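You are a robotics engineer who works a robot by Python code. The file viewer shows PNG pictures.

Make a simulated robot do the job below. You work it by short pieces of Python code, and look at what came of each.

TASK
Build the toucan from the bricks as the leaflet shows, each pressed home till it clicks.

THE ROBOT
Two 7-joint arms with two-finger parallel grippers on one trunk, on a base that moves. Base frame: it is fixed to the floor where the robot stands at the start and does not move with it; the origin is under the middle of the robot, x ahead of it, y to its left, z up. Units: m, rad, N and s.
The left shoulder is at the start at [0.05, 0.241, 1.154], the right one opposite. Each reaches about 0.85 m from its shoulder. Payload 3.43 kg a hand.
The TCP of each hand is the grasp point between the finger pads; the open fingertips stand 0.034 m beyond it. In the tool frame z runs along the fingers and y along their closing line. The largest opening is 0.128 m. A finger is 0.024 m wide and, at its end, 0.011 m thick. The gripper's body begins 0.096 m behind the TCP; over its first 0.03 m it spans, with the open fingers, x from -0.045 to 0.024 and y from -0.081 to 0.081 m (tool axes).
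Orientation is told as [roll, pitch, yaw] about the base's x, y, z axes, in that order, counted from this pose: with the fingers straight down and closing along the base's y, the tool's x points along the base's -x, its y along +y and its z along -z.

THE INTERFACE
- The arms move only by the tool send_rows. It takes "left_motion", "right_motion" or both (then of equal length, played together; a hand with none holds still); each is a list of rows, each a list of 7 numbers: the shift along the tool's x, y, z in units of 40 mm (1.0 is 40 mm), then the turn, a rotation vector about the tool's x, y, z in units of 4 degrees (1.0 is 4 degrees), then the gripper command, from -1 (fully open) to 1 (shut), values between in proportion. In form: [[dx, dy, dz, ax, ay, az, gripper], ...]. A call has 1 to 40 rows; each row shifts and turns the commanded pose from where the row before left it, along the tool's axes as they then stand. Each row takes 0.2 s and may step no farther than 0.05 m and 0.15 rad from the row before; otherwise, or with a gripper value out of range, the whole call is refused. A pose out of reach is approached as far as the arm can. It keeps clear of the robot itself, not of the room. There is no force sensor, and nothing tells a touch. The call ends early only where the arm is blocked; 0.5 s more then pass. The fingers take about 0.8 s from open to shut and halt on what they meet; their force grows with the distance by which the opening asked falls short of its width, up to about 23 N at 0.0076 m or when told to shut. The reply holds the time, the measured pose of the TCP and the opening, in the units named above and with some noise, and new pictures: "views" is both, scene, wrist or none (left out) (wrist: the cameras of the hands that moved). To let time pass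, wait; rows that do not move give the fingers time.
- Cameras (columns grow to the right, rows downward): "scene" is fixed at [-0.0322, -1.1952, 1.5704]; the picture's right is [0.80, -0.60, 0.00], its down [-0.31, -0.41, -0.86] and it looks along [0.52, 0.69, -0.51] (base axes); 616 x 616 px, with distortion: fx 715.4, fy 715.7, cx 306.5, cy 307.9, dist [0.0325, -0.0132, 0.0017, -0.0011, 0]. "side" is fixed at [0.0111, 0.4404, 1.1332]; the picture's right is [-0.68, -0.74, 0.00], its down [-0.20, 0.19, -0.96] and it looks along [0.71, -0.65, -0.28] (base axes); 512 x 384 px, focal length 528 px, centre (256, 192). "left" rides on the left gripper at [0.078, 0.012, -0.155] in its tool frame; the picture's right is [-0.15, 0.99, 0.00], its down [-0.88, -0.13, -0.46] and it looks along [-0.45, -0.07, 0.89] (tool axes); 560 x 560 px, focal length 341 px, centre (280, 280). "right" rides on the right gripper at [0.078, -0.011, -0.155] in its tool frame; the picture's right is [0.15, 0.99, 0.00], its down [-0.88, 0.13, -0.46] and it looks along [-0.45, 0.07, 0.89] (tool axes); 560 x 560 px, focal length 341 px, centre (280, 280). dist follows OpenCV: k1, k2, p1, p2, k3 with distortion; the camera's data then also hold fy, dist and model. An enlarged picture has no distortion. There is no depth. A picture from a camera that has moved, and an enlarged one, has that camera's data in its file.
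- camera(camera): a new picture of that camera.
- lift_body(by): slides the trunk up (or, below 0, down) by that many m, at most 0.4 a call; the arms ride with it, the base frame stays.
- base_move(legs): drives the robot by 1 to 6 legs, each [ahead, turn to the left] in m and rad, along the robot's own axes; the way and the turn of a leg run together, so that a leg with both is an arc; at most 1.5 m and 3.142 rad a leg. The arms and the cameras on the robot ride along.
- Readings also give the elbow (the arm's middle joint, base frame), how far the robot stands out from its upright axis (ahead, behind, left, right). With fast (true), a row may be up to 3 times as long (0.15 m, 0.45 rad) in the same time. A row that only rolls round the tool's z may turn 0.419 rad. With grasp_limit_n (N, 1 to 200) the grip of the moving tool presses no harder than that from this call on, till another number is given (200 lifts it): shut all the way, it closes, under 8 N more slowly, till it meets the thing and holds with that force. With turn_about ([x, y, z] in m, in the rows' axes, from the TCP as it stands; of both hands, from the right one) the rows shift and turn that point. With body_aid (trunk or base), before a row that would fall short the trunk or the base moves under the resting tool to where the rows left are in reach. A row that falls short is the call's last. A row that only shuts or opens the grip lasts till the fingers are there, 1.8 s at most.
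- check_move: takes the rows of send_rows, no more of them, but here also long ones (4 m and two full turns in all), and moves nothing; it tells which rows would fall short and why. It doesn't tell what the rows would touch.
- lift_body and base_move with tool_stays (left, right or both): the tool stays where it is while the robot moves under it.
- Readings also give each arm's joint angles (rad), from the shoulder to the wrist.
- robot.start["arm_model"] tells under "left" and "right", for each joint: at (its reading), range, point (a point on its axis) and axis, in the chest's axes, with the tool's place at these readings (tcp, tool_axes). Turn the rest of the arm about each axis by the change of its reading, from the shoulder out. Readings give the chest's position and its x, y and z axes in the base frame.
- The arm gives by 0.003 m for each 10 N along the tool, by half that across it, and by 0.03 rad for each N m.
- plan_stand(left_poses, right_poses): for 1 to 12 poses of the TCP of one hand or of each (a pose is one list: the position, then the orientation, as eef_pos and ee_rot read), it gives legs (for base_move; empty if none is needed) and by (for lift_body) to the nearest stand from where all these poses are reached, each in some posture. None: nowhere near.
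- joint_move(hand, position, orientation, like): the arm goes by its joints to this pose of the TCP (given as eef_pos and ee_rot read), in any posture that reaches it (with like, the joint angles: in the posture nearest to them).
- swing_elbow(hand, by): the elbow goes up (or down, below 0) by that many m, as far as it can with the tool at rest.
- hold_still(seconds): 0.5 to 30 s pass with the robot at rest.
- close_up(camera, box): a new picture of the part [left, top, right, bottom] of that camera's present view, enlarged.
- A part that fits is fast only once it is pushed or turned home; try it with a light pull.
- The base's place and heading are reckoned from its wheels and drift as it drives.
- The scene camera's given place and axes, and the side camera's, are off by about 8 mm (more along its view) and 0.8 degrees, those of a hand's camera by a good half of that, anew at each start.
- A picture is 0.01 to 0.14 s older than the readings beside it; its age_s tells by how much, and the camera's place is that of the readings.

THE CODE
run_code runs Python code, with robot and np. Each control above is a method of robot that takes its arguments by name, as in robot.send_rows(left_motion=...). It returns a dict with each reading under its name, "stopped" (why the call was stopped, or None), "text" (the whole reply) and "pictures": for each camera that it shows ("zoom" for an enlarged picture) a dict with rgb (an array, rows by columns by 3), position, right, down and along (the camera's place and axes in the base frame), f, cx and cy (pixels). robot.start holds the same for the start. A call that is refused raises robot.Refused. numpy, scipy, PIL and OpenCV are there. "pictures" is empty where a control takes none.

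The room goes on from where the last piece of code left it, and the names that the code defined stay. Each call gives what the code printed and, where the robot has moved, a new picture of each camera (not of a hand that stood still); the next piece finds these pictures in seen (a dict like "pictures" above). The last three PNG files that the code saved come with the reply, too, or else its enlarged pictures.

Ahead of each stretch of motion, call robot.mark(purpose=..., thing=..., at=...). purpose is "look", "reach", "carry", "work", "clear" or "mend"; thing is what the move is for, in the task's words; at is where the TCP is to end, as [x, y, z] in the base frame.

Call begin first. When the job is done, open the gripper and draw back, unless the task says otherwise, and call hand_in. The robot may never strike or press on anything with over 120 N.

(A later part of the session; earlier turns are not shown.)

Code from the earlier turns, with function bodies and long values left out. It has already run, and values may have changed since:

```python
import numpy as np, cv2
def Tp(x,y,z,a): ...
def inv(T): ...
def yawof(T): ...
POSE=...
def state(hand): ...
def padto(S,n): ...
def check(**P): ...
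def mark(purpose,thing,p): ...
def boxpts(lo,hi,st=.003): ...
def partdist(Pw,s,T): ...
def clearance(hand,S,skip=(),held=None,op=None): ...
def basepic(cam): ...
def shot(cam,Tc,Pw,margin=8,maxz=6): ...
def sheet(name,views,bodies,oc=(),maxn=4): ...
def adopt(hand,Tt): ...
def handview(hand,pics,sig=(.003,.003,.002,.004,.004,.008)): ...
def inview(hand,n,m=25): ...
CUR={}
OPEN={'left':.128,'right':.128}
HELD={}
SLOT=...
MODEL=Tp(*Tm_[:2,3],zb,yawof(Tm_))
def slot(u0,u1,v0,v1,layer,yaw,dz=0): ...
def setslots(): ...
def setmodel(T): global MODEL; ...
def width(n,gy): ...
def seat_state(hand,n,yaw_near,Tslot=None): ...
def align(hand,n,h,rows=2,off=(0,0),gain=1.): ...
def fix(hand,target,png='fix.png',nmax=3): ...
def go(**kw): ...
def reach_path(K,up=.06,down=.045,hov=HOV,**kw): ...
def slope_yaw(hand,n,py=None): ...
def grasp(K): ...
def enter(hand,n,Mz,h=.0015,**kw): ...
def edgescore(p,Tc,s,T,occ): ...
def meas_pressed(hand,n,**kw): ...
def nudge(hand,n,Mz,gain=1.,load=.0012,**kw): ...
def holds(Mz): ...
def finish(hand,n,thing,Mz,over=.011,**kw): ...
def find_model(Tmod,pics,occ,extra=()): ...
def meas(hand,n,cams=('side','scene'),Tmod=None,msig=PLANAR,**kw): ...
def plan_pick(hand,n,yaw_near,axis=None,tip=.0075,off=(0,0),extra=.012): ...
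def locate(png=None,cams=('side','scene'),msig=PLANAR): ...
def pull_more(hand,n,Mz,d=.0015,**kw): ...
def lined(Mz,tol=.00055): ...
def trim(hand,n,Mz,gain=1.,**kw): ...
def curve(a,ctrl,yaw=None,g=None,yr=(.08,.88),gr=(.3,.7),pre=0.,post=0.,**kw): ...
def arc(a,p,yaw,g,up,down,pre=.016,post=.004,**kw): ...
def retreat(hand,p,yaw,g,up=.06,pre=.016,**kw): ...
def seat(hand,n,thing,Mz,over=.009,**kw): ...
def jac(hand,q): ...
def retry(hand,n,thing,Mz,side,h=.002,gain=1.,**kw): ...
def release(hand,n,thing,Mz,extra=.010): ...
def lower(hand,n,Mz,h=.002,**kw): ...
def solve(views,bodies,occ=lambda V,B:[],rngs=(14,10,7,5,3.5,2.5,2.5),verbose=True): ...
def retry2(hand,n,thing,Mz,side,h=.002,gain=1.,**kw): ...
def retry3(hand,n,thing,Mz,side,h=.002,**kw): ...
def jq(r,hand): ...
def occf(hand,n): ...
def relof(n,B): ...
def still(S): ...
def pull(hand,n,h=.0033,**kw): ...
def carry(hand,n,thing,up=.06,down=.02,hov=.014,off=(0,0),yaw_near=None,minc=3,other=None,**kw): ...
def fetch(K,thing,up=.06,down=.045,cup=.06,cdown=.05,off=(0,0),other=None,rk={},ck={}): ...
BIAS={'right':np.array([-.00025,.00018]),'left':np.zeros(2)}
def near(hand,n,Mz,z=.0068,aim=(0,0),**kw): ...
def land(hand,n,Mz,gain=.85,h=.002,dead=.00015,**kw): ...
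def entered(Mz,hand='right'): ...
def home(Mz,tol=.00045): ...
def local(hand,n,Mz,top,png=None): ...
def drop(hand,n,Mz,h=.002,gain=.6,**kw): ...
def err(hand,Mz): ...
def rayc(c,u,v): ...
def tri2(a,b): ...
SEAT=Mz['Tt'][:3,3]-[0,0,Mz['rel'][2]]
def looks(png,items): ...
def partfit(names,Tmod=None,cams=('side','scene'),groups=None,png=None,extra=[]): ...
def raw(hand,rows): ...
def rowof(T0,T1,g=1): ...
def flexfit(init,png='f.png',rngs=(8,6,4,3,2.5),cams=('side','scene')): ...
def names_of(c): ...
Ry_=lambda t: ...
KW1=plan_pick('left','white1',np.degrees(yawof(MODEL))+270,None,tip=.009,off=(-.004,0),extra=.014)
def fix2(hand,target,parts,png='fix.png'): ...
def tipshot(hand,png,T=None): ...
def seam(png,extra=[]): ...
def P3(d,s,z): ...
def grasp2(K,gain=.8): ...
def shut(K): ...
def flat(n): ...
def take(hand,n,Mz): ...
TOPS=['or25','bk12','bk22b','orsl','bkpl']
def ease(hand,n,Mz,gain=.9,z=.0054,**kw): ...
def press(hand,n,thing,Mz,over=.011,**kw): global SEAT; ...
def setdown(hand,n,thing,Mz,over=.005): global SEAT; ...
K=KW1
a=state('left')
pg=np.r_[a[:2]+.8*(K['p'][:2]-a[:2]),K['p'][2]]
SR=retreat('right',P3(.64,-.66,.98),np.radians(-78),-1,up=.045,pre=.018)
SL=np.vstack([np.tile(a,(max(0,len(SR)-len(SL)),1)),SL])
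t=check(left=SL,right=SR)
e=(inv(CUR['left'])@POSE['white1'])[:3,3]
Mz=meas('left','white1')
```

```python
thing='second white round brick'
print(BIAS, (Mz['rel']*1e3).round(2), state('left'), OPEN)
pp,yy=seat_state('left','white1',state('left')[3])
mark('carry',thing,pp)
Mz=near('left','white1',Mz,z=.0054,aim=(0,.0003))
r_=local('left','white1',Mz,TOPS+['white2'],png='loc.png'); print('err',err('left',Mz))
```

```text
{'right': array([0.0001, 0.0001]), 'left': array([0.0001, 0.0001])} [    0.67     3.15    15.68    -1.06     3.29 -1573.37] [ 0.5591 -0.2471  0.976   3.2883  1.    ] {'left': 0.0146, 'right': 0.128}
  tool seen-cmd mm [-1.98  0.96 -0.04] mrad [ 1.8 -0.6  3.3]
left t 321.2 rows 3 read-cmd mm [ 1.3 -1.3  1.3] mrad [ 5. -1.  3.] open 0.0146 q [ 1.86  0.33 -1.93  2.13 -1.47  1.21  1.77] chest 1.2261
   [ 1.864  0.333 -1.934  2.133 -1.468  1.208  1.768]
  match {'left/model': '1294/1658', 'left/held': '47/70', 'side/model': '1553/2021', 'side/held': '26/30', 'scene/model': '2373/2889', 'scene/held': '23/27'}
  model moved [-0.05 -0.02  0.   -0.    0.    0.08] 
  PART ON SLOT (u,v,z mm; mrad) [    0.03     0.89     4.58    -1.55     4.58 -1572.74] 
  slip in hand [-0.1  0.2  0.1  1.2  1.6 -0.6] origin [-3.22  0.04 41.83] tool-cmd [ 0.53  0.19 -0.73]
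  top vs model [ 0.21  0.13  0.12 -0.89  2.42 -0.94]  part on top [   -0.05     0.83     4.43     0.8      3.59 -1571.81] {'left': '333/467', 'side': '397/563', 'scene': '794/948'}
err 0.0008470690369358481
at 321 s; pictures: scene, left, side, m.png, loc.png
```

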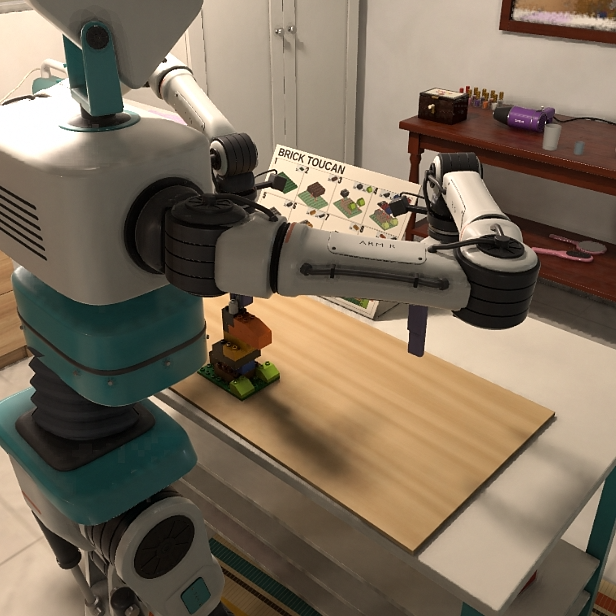

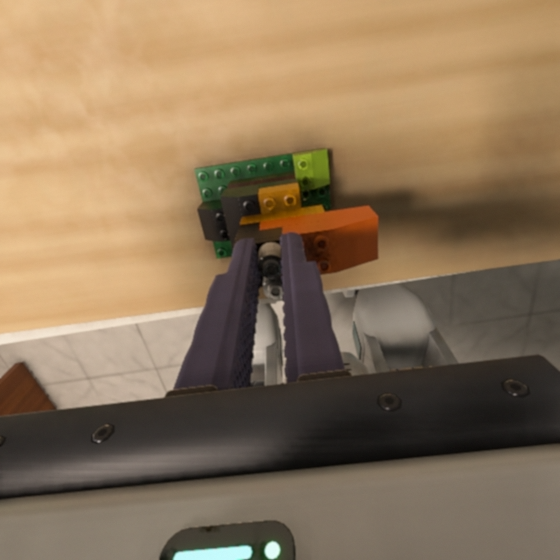

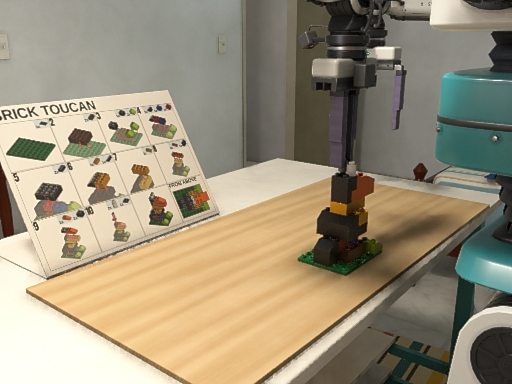

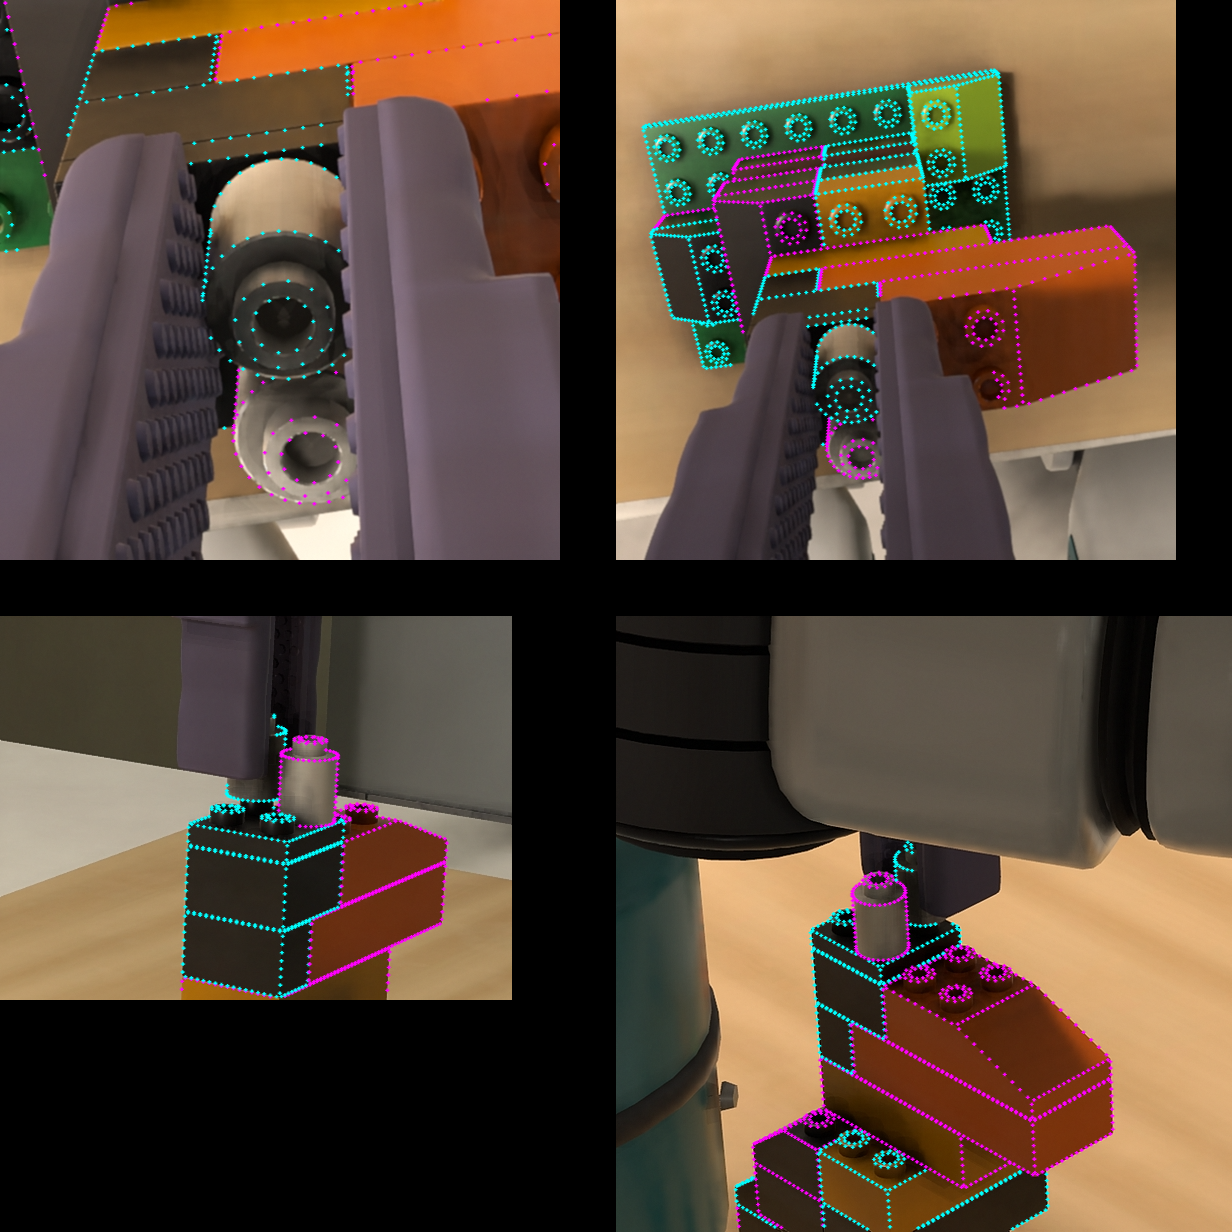

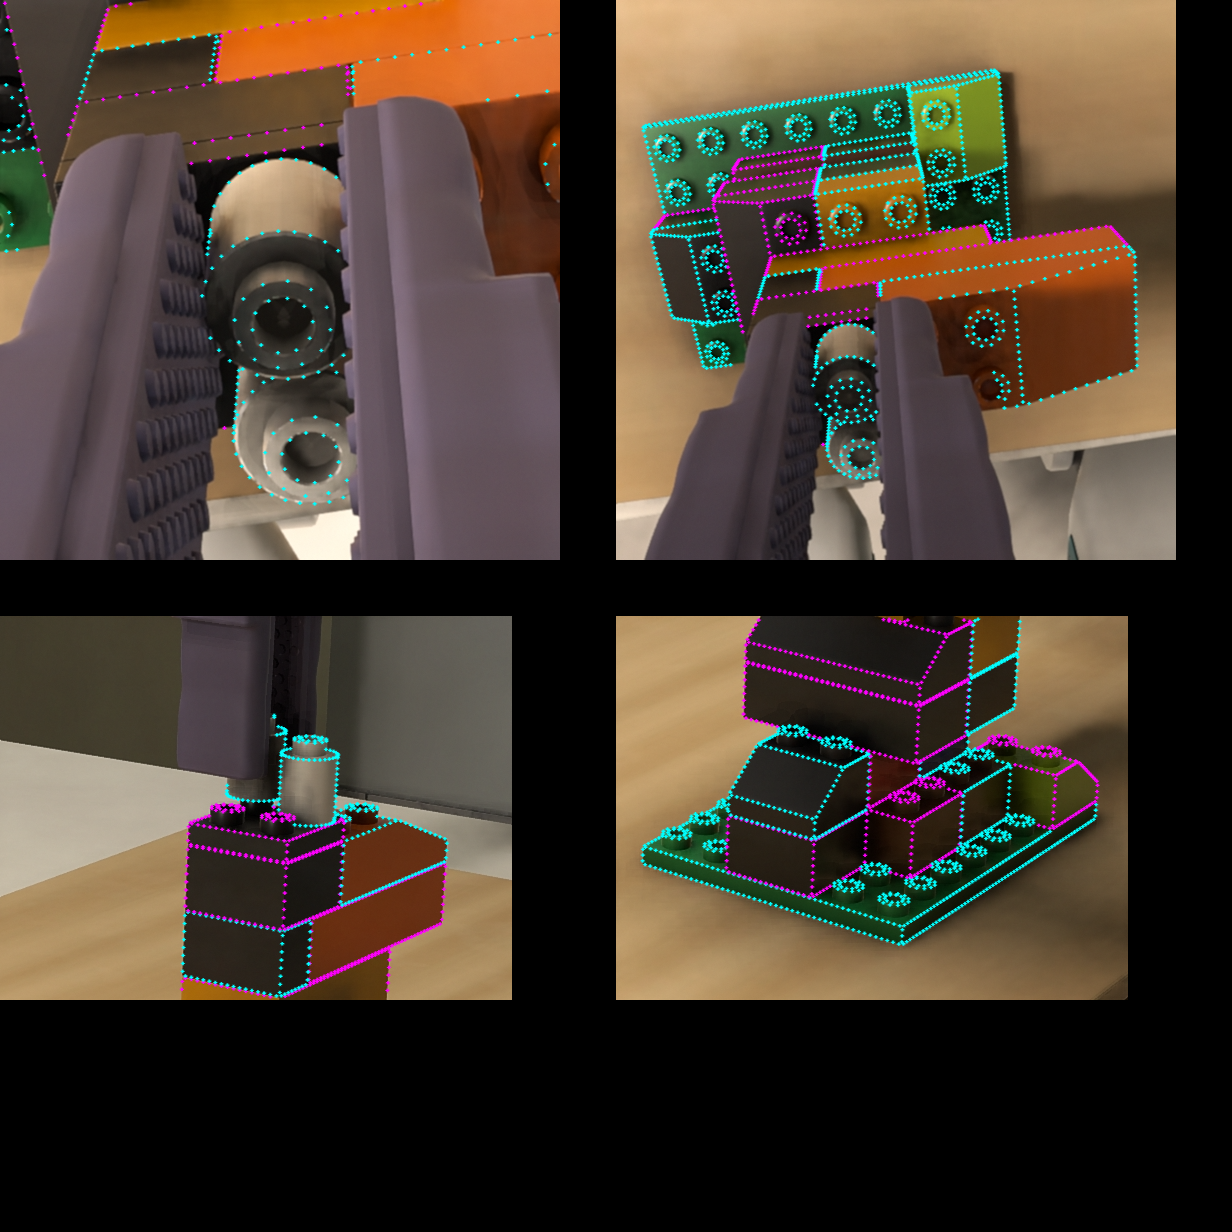

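```python
Mz=ease('left','white1',Mz,gain=.85,z=.0048)
r_=local('left','white1',Mz,TOPS+['white2']); print('err',err('left',Mz))
```

```text
trim [ 0.06 -0.72]
left t 321.7 rows 2 read-cmd mm [-0.3 -0.7  0.1] mrad [ 5. -1.  3.] open 0.0146 q [ 1.86  0.33 -1.93  2.13 -1.47  1.21  1.77] chest 1.2261
   [ 1.864  0.332 -1.934  2.135 -1.468  1.208  1.772]
  match {'left/model': '1261/1652', 'left/held': '47/68', 'side/model': '1535/2011', 'side/held': '24/29', 'scene/model': '2350/2880', 'scene/held': '20/26'}
  model moved [ 0.04  0.    0.   -0.    0.   -0.16] 
  PART ON SLOT (u,v,z mm; mrad) [   -0.04     0.29     4.51    -0.92     4.02 -1571.48] 
  slip in hand [-0.2  0.1  0.2  1.2  1.6 -0.5] origin [-3.3   0.02 41.99] tool-cmd [ 0.7   0.32 -0.8 ]
  top vs model [ 0.24  0.14  0.09 -0.73  2.6  -1.11]  part on top [   -0.13     0.26     4.39     1.51     2.64 -1570.51] {'left': '330/467', 'side': '396/560', 'scene': '777/948'}
err 0.0002821597143447168
at 322 s; pictures: scene, side, m.png
```

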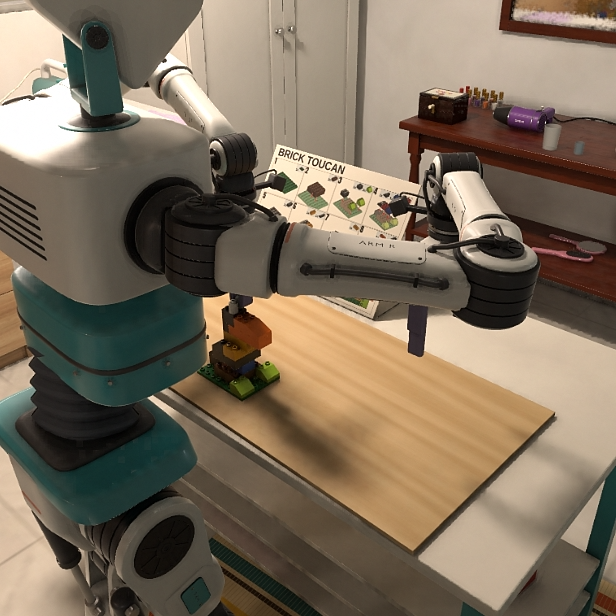

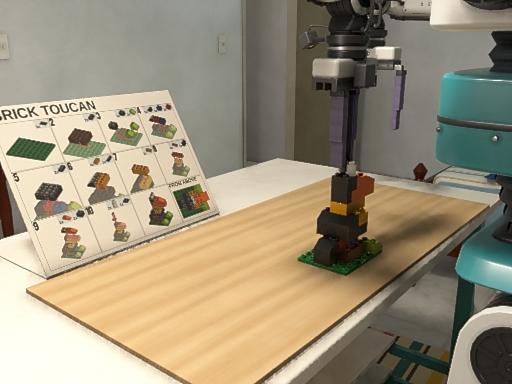

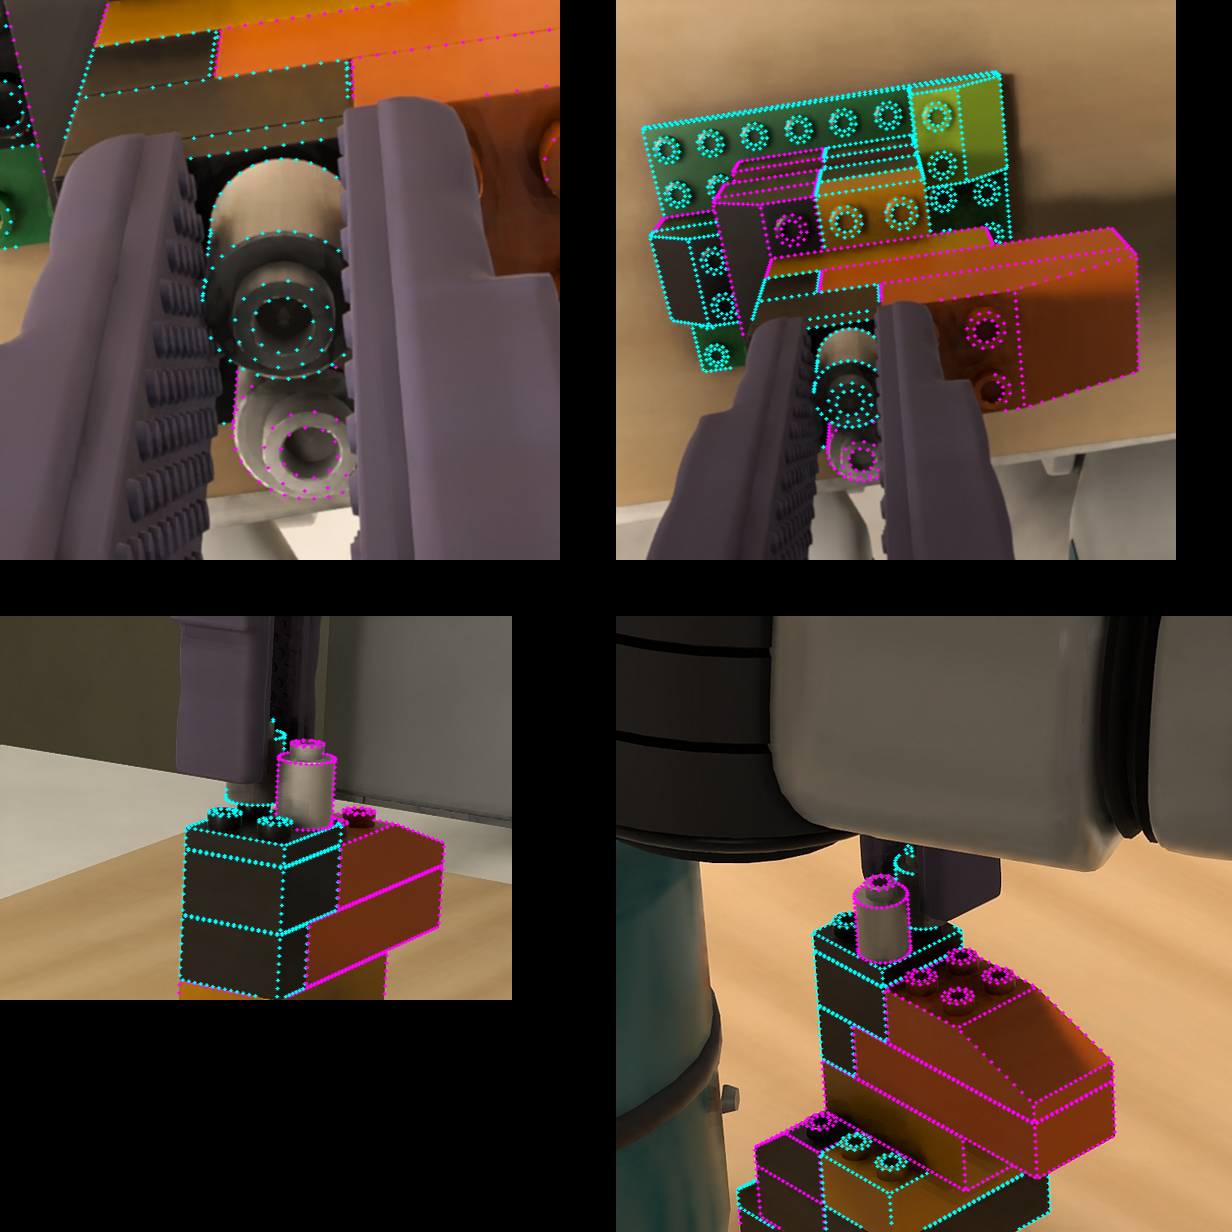

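```python
Mz=drop('left','white1',Mz,gain=.65)
r_=local('left','white1',Mz,TOPS+['white2']); print('err',err('left',Mz),'entered',entered(Mz,'left'))
```

```text
left t 322.4 rows 3 read-cmd mm [ 1.1 -1.  -0.3] mrad [ 3. -1.  3.] open 0.0146 q [ 1.86  0.33 -1.94  2.14 -1.47  1.2   1.77] chest 1.2261
   [ 1.861  0.332 -1.936  2.136 -1.471  1.204  1.773]
  match {'left/model': '1266/1655', 'left/held': '49/70', 'side/model': '1516/2028', 'side/held': '26/28', 'scene/model': '2339/2890', 'scene/held': '18/25'}
  model moved [-0.15 -0.35  0.   -0.    0.   -1.28] 
  PART ON SLOT (u,v,z mm; mrad) [    0.15    -0.03     3.42     0.28     4.   -1570.6 ] 
  slip in hand [-0.1  0.2  0.   1.   1.5 -0.7] origin [-3.24  0.04 41.85] tool-cmd [0.08 0.31 0.49]
  top vs model [ 0.28  0.12  0.07 -1.01  2.81 -1.03]  part on top [    0.09    -0.06     3.33     3.12     2.71 -1569.66] {'left': '330/473', 'side': '416/564', 'scene': '792/947'}
err 9.738061868224731e-05 entered True
at 322 s; pictures: scene, side, m.png
```

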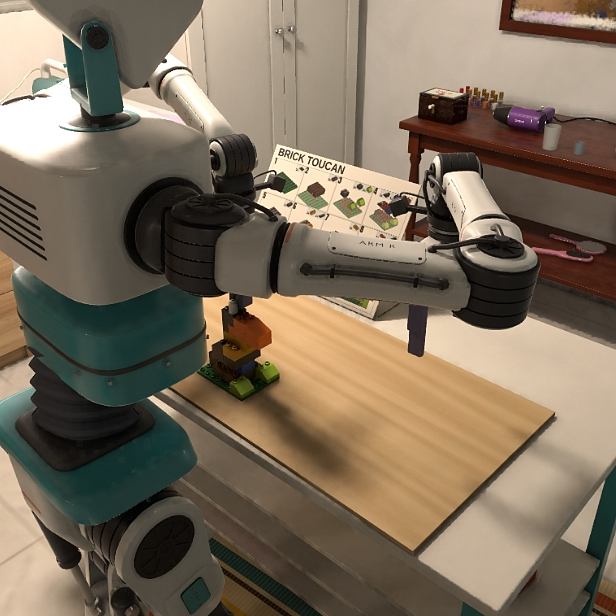

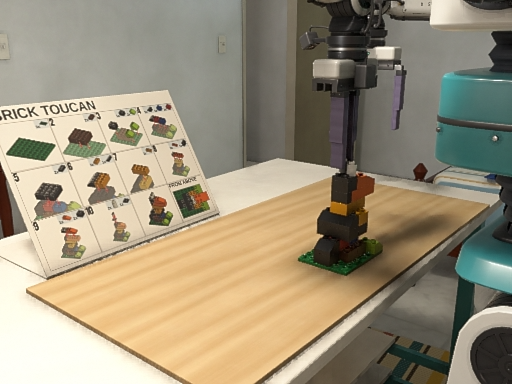

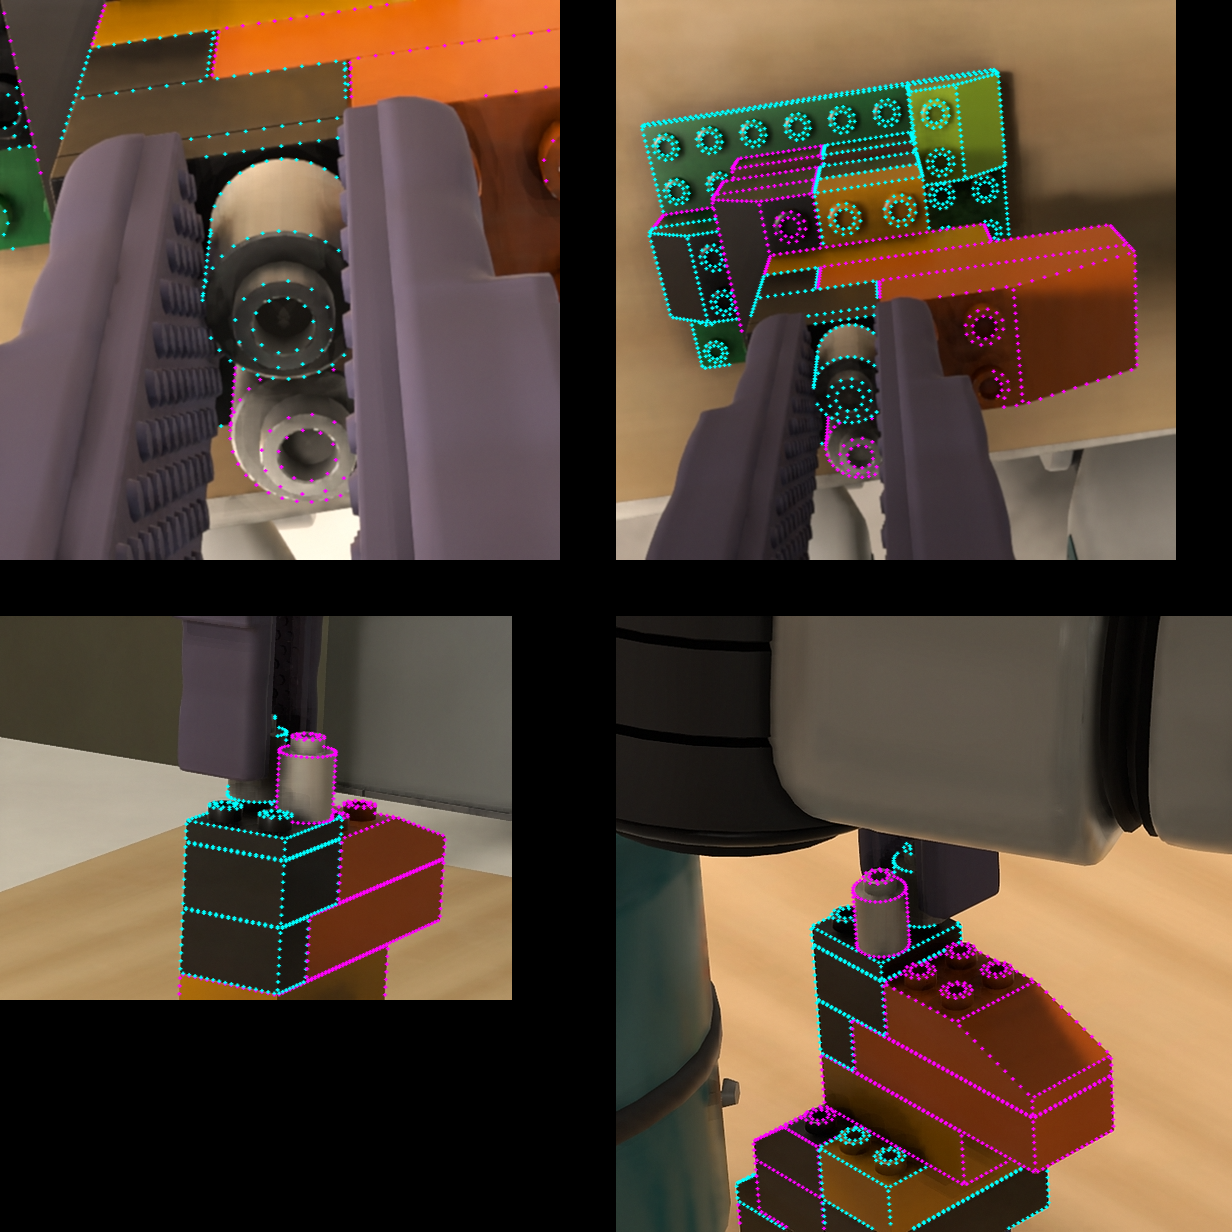

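```python
Mz=press('left','white1',thing,Mz,.0068)
print('home',home(Mz))
seam('s.png')
```

```text
left t 323.3 rows 4 read-cmd mm [ 1.1 -1.6 -7.7] mrad [ 0. -4.  4.] open 0.0146 q [ 1.85  0.33 -1.94  2.13 -1.48  1.2   1.76] chest 1.2246
  match {'left/model': '1261/1660', 'left/held': '49/63', 'side/model': '1492/2027', 'side/held': '10/14', 'scene/model': '2264/2911', 'scene/held': '15/23'}
  model moved [ 0.05  0.12 -0.   -0.    0.    0.91] 
  PART ON SLOT (u,v,z mm; mrad) [    0.08     0.06    -0.01    -0.97     1.21 -1571.23] 
  slip in hand [-0.1  0.   0.   1.1  0.3 -0.2] origin [-3.27 -0.02 41.9 ] tool-cmd [0.38 0.36 6.84]
home True
at 323 s; pictures: scene, left, side, m.png, s.png
```

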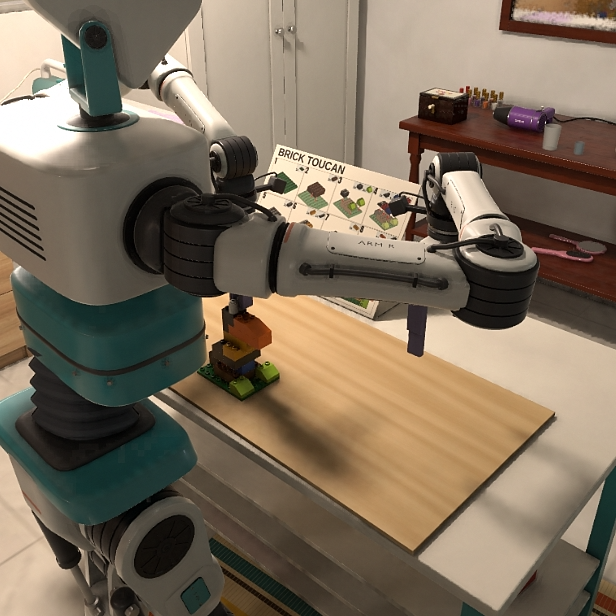

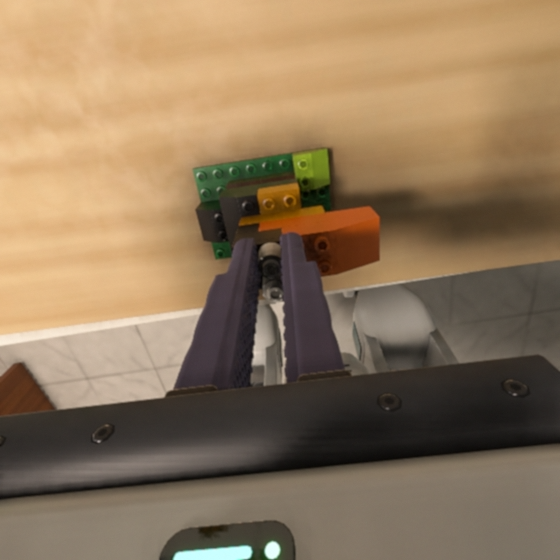

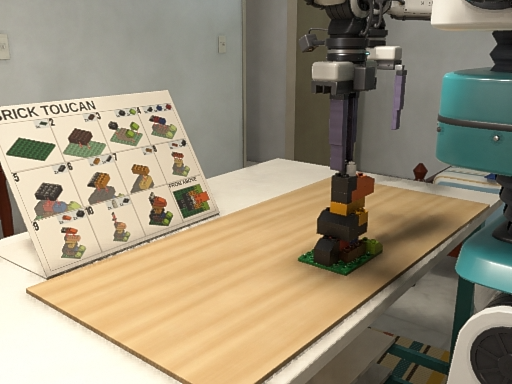

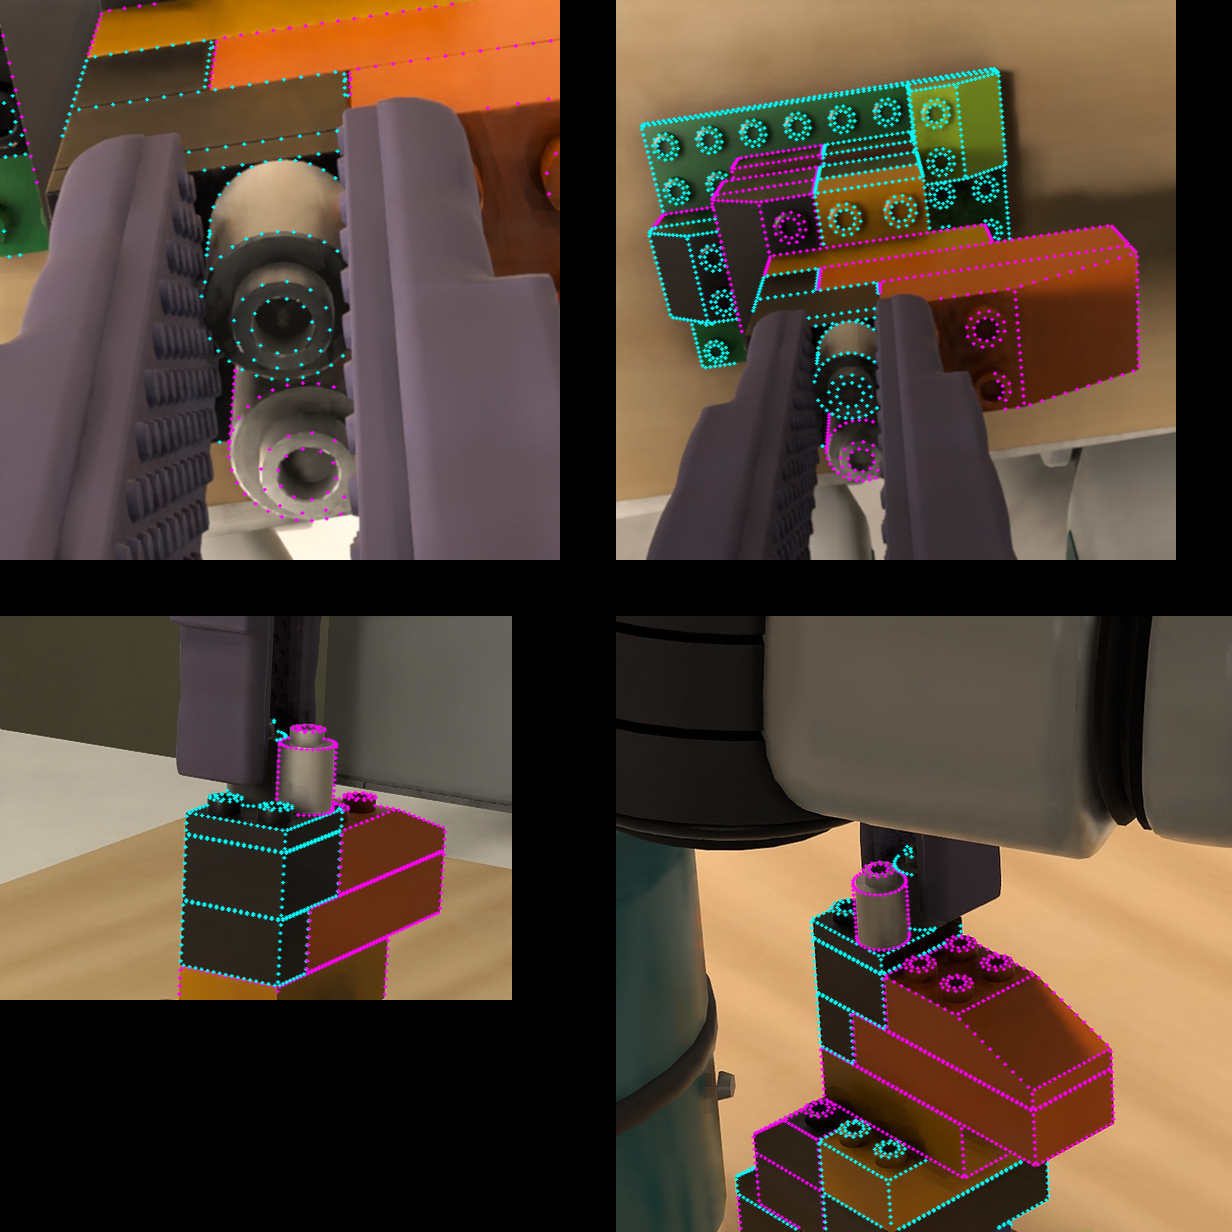

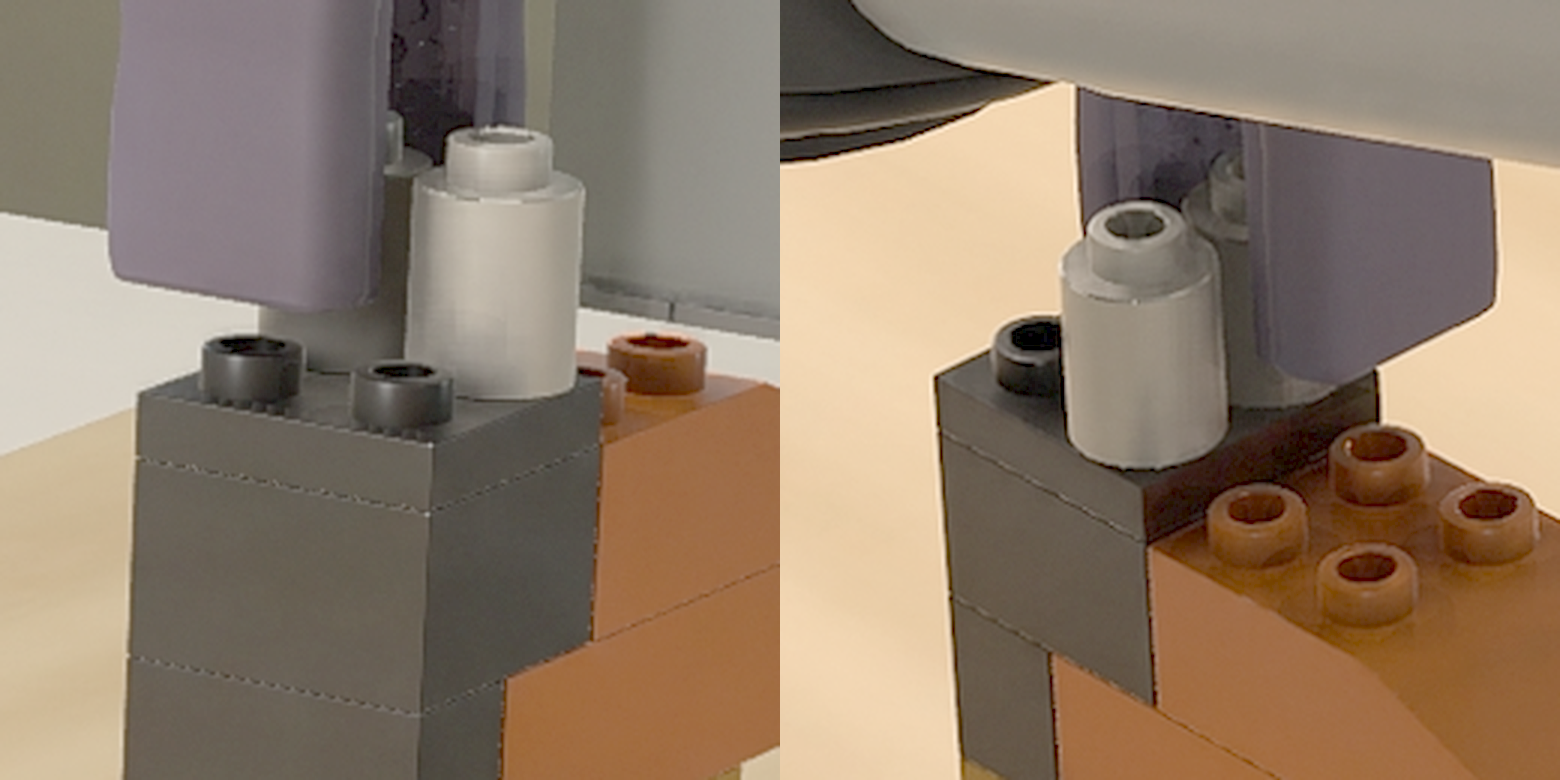

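```python
setmodel(Mz['Tm']);Mz=pull('left','white1',h=.0028);Mz['n']='white1';print('holds',holds(Mz), 'lift mm',(Mz['Tb'][2,3]-(MODEL@SLOT['white1'])[2,3])*1e3)
```

```text
left t 324.3 rows 4 read-cmd mm [ 1.5 -3.3  0.2] mrad [ 2. -1.  1.] open 0.0146 q [ 1.86  0.34 -1.94  2.13 -1.48  1.21  1.77] chest 1.2247
  match {'left/model': '1262/1659', 'left/held': '51/63', 'side/model': '1554/2028', 'side/held': '12/15', 'scene/model': '2345/2915', 'scene/held': '19/23'}
  model moved [-1.43  1.57  1.79  3.23  3.   -1.7 ] 
  PART ON SLOT (u,v,z mm; mrad) [    0.08     0.07     0.17    -4.62    -2.52 -1569.72] 
  slip in hand [-0.1  0.1 -0.1  0.9  0.  -0.6] origin [-3.24 -0.   41.78] tool-cmd [ 0.09  0.02 -0.92]
holds True lift mm 1.9578297721078997
at 324 s; pictures: scene, side, m.png
```

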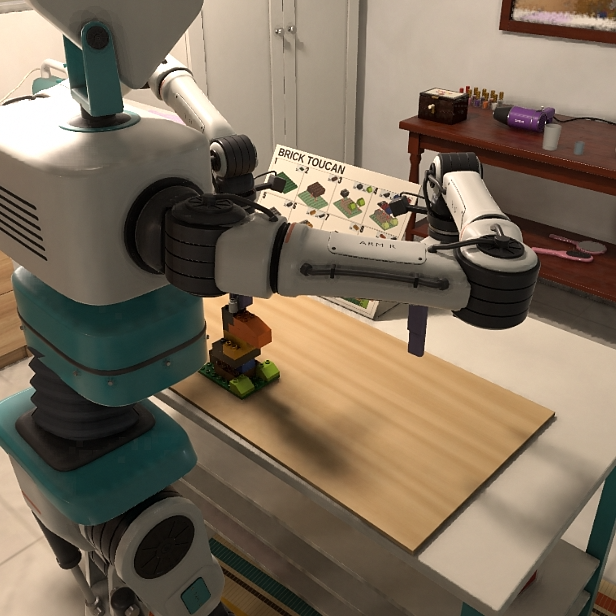

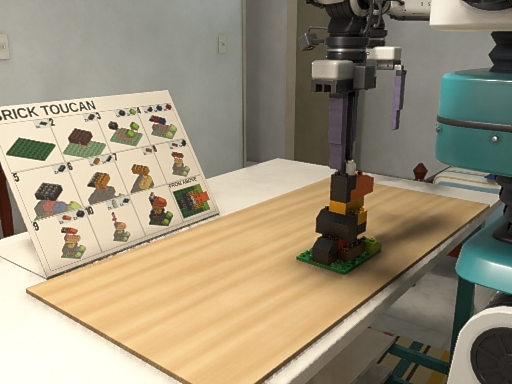

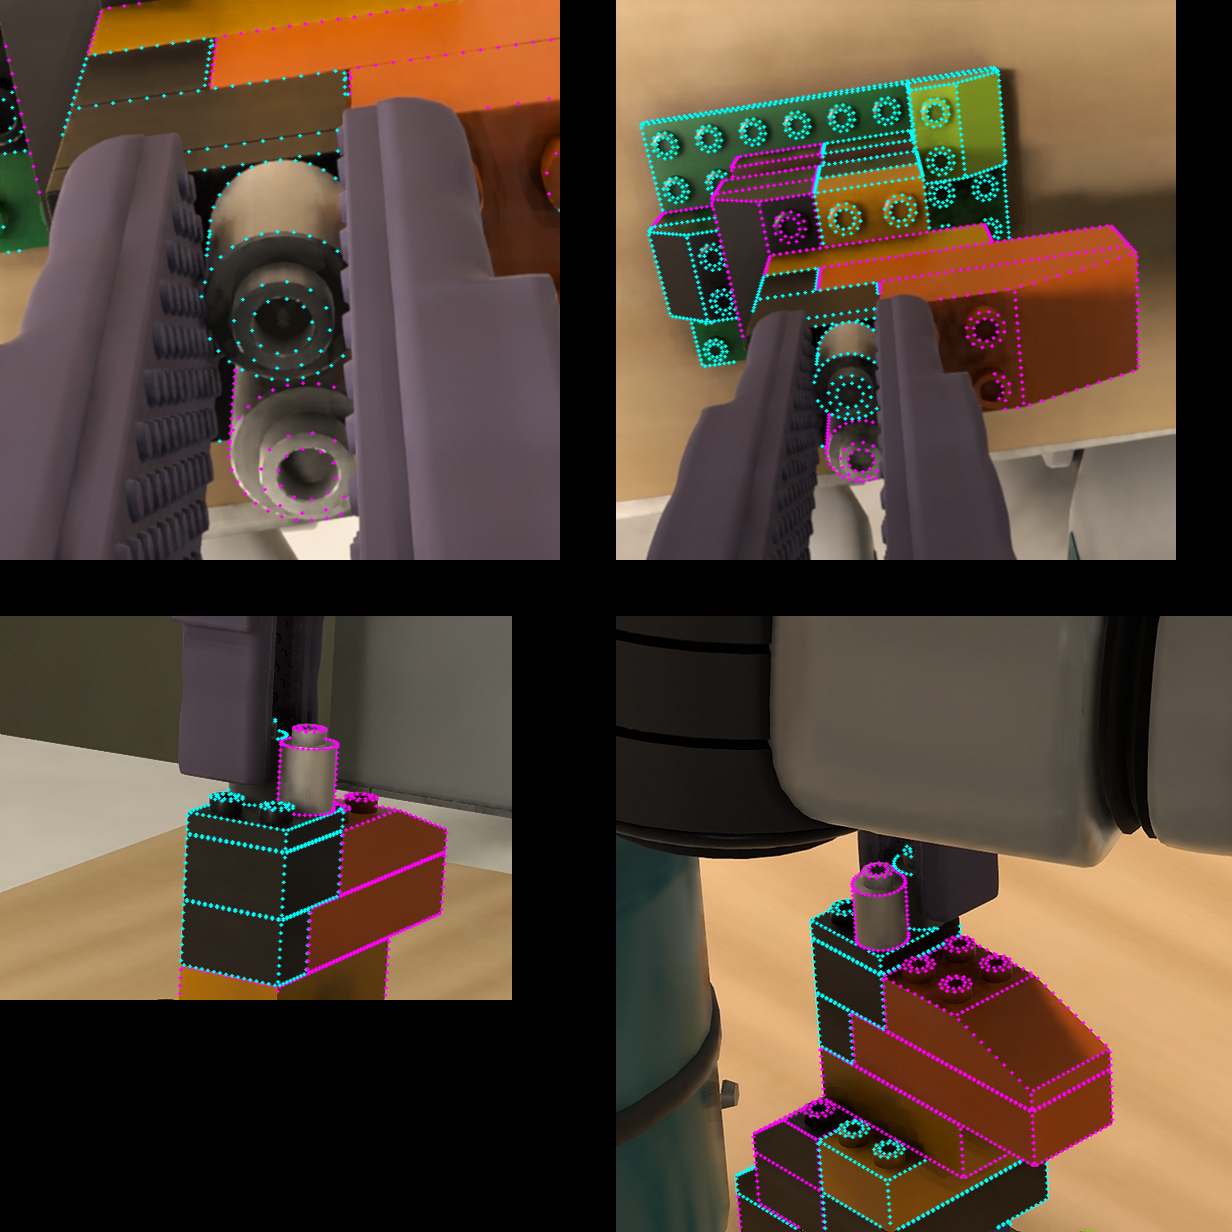

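```python
Mz=setdown('left','white1',thing,Mz)
print('home',home(Mz))
r_=local('left','white1',Mz,TOPS+['white2'])
```

```text
follow [-0.44  0.48 -1.79]
left t 325.3 rows 5 read-cmd mm [ 2.2 -1.  -6.2] mrad [-1. -1.  4.] open 0.0146 q [ 1.85  0.34 -1.94  2.13 -1.48  1.2   1.77] chest 1.2256
  match {'left/model': '1256/1661', 'left/held': '50/63', 'side/model': '1487/2027', 'side/held': '11/14', 'scene/model': '2356/2915', 'scene/held': '14/23'}
  model moved [ 0.9  -0.03  0.   -0.    0.   -1.05] 
  PART ON SLOT (u,v,z mm; mrad) [    0.11     0.07     0.07     0.84     3.27 -1567.85] 
  slip in hand [-0.1  0.   0.   0.9  0.  -0.4] origin [-3.29 -0.01 41.9 ] tool-cmd [1.31 0.54 5.12]
home True
  top vs model [ 0.24  0.29  0.06 -2.2   2.47 -1.02]  part on top [    0.09     0.03    -0.01     4.02     2.77 -1566.35] {'left': '310/471', 'side': '395/561', 'scene': '775/939'}
at 325 s; pictures: scene, side, m.png
```

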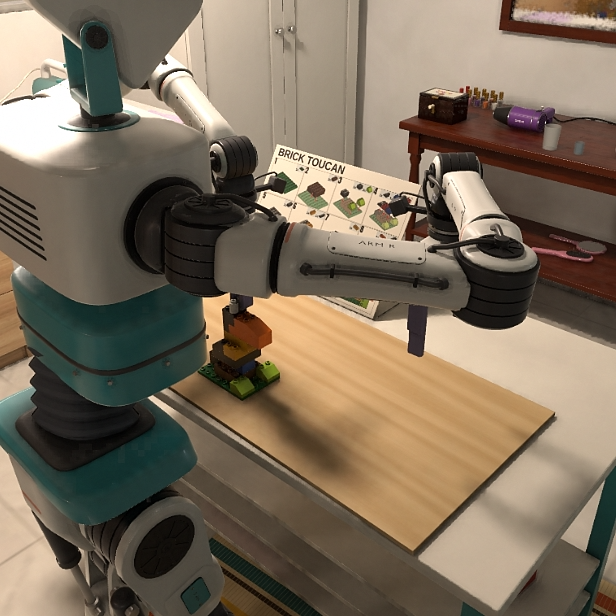

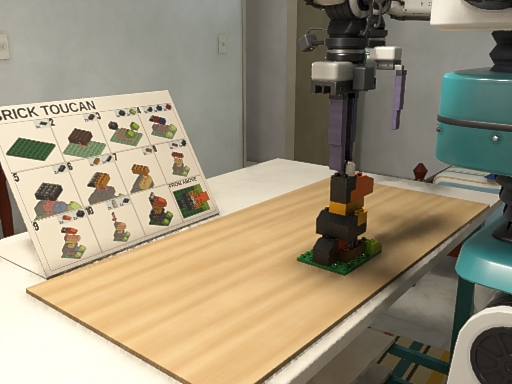

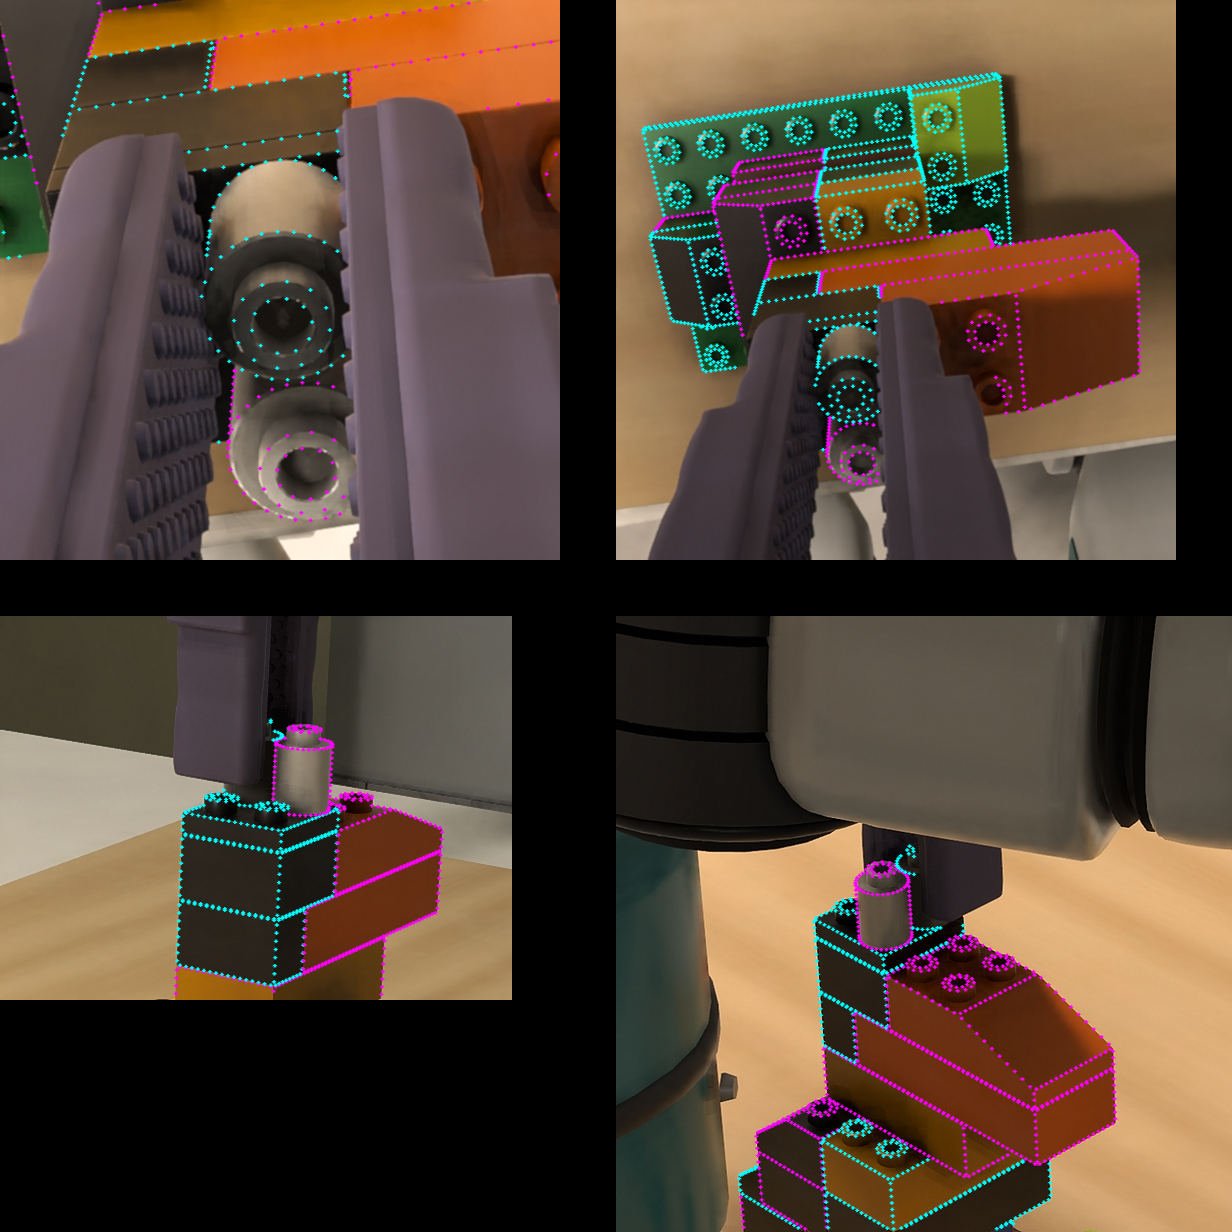

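```python
setmodel(Mz['Tm']);release('left','white1',thing,Mz)
a=state('left');print(a, OPEN)
dest=P3(.62,-.02,.97)
S=retreat('left',dest,a[3],-1,up=.045,pre=.02)
print(np.round(S,3))
print(check(left=S))
```

```text
located: moved [-0.57 -0.57  0.   -0.    0.   -0.41] at [ 0.5003 -0.3189] [[1591, 2224], [1857, 2198]]
[ 0.554  -0.248   0.9601  3.285   0.6   ] {'left': 0.0253, 'right': 0.128}
retreat 12 {'white1': (4.3, 0), 'white2': (4.3, 0), 'orsl': (9.5, 0), 'bk22b': (9.5, 0), 'bkpl': (3.1, 0)}
[[ 0.554 -0.248  0.971  3.285  0.6  ]
 [ 0.556 -0.24   0.991  3.285  0.6  ]
 [ 0.563 -0.203  0.994  3.285  0.6  ]
 [ 0.57  -0.163  0.993  3.285  0.531]
 [ 0.578 -0.123  0.99   3.285  0.161]
 [ 0.586 -0.082  0.986  3.285 -0.209]
 [ 0.594 -0.042  0.982  3.285 -0.579]
 [ 0.601 -0.003  0.978  3.285 -0.936]
 [ 0.607  0.028  0.975  3.285 -1.   ]
 [ 0.612  0.051  0.972  3.285 -1.   ]
 [ 0.615  0.066  0.971  3.285 -1.   ]
 [ 0.616  0.073  0.97   3.285 -1.   ]]
every row is in reach
at 327 s; pictures: scene, left, side, 1790_zoom.png, 1791_zoom.png
```

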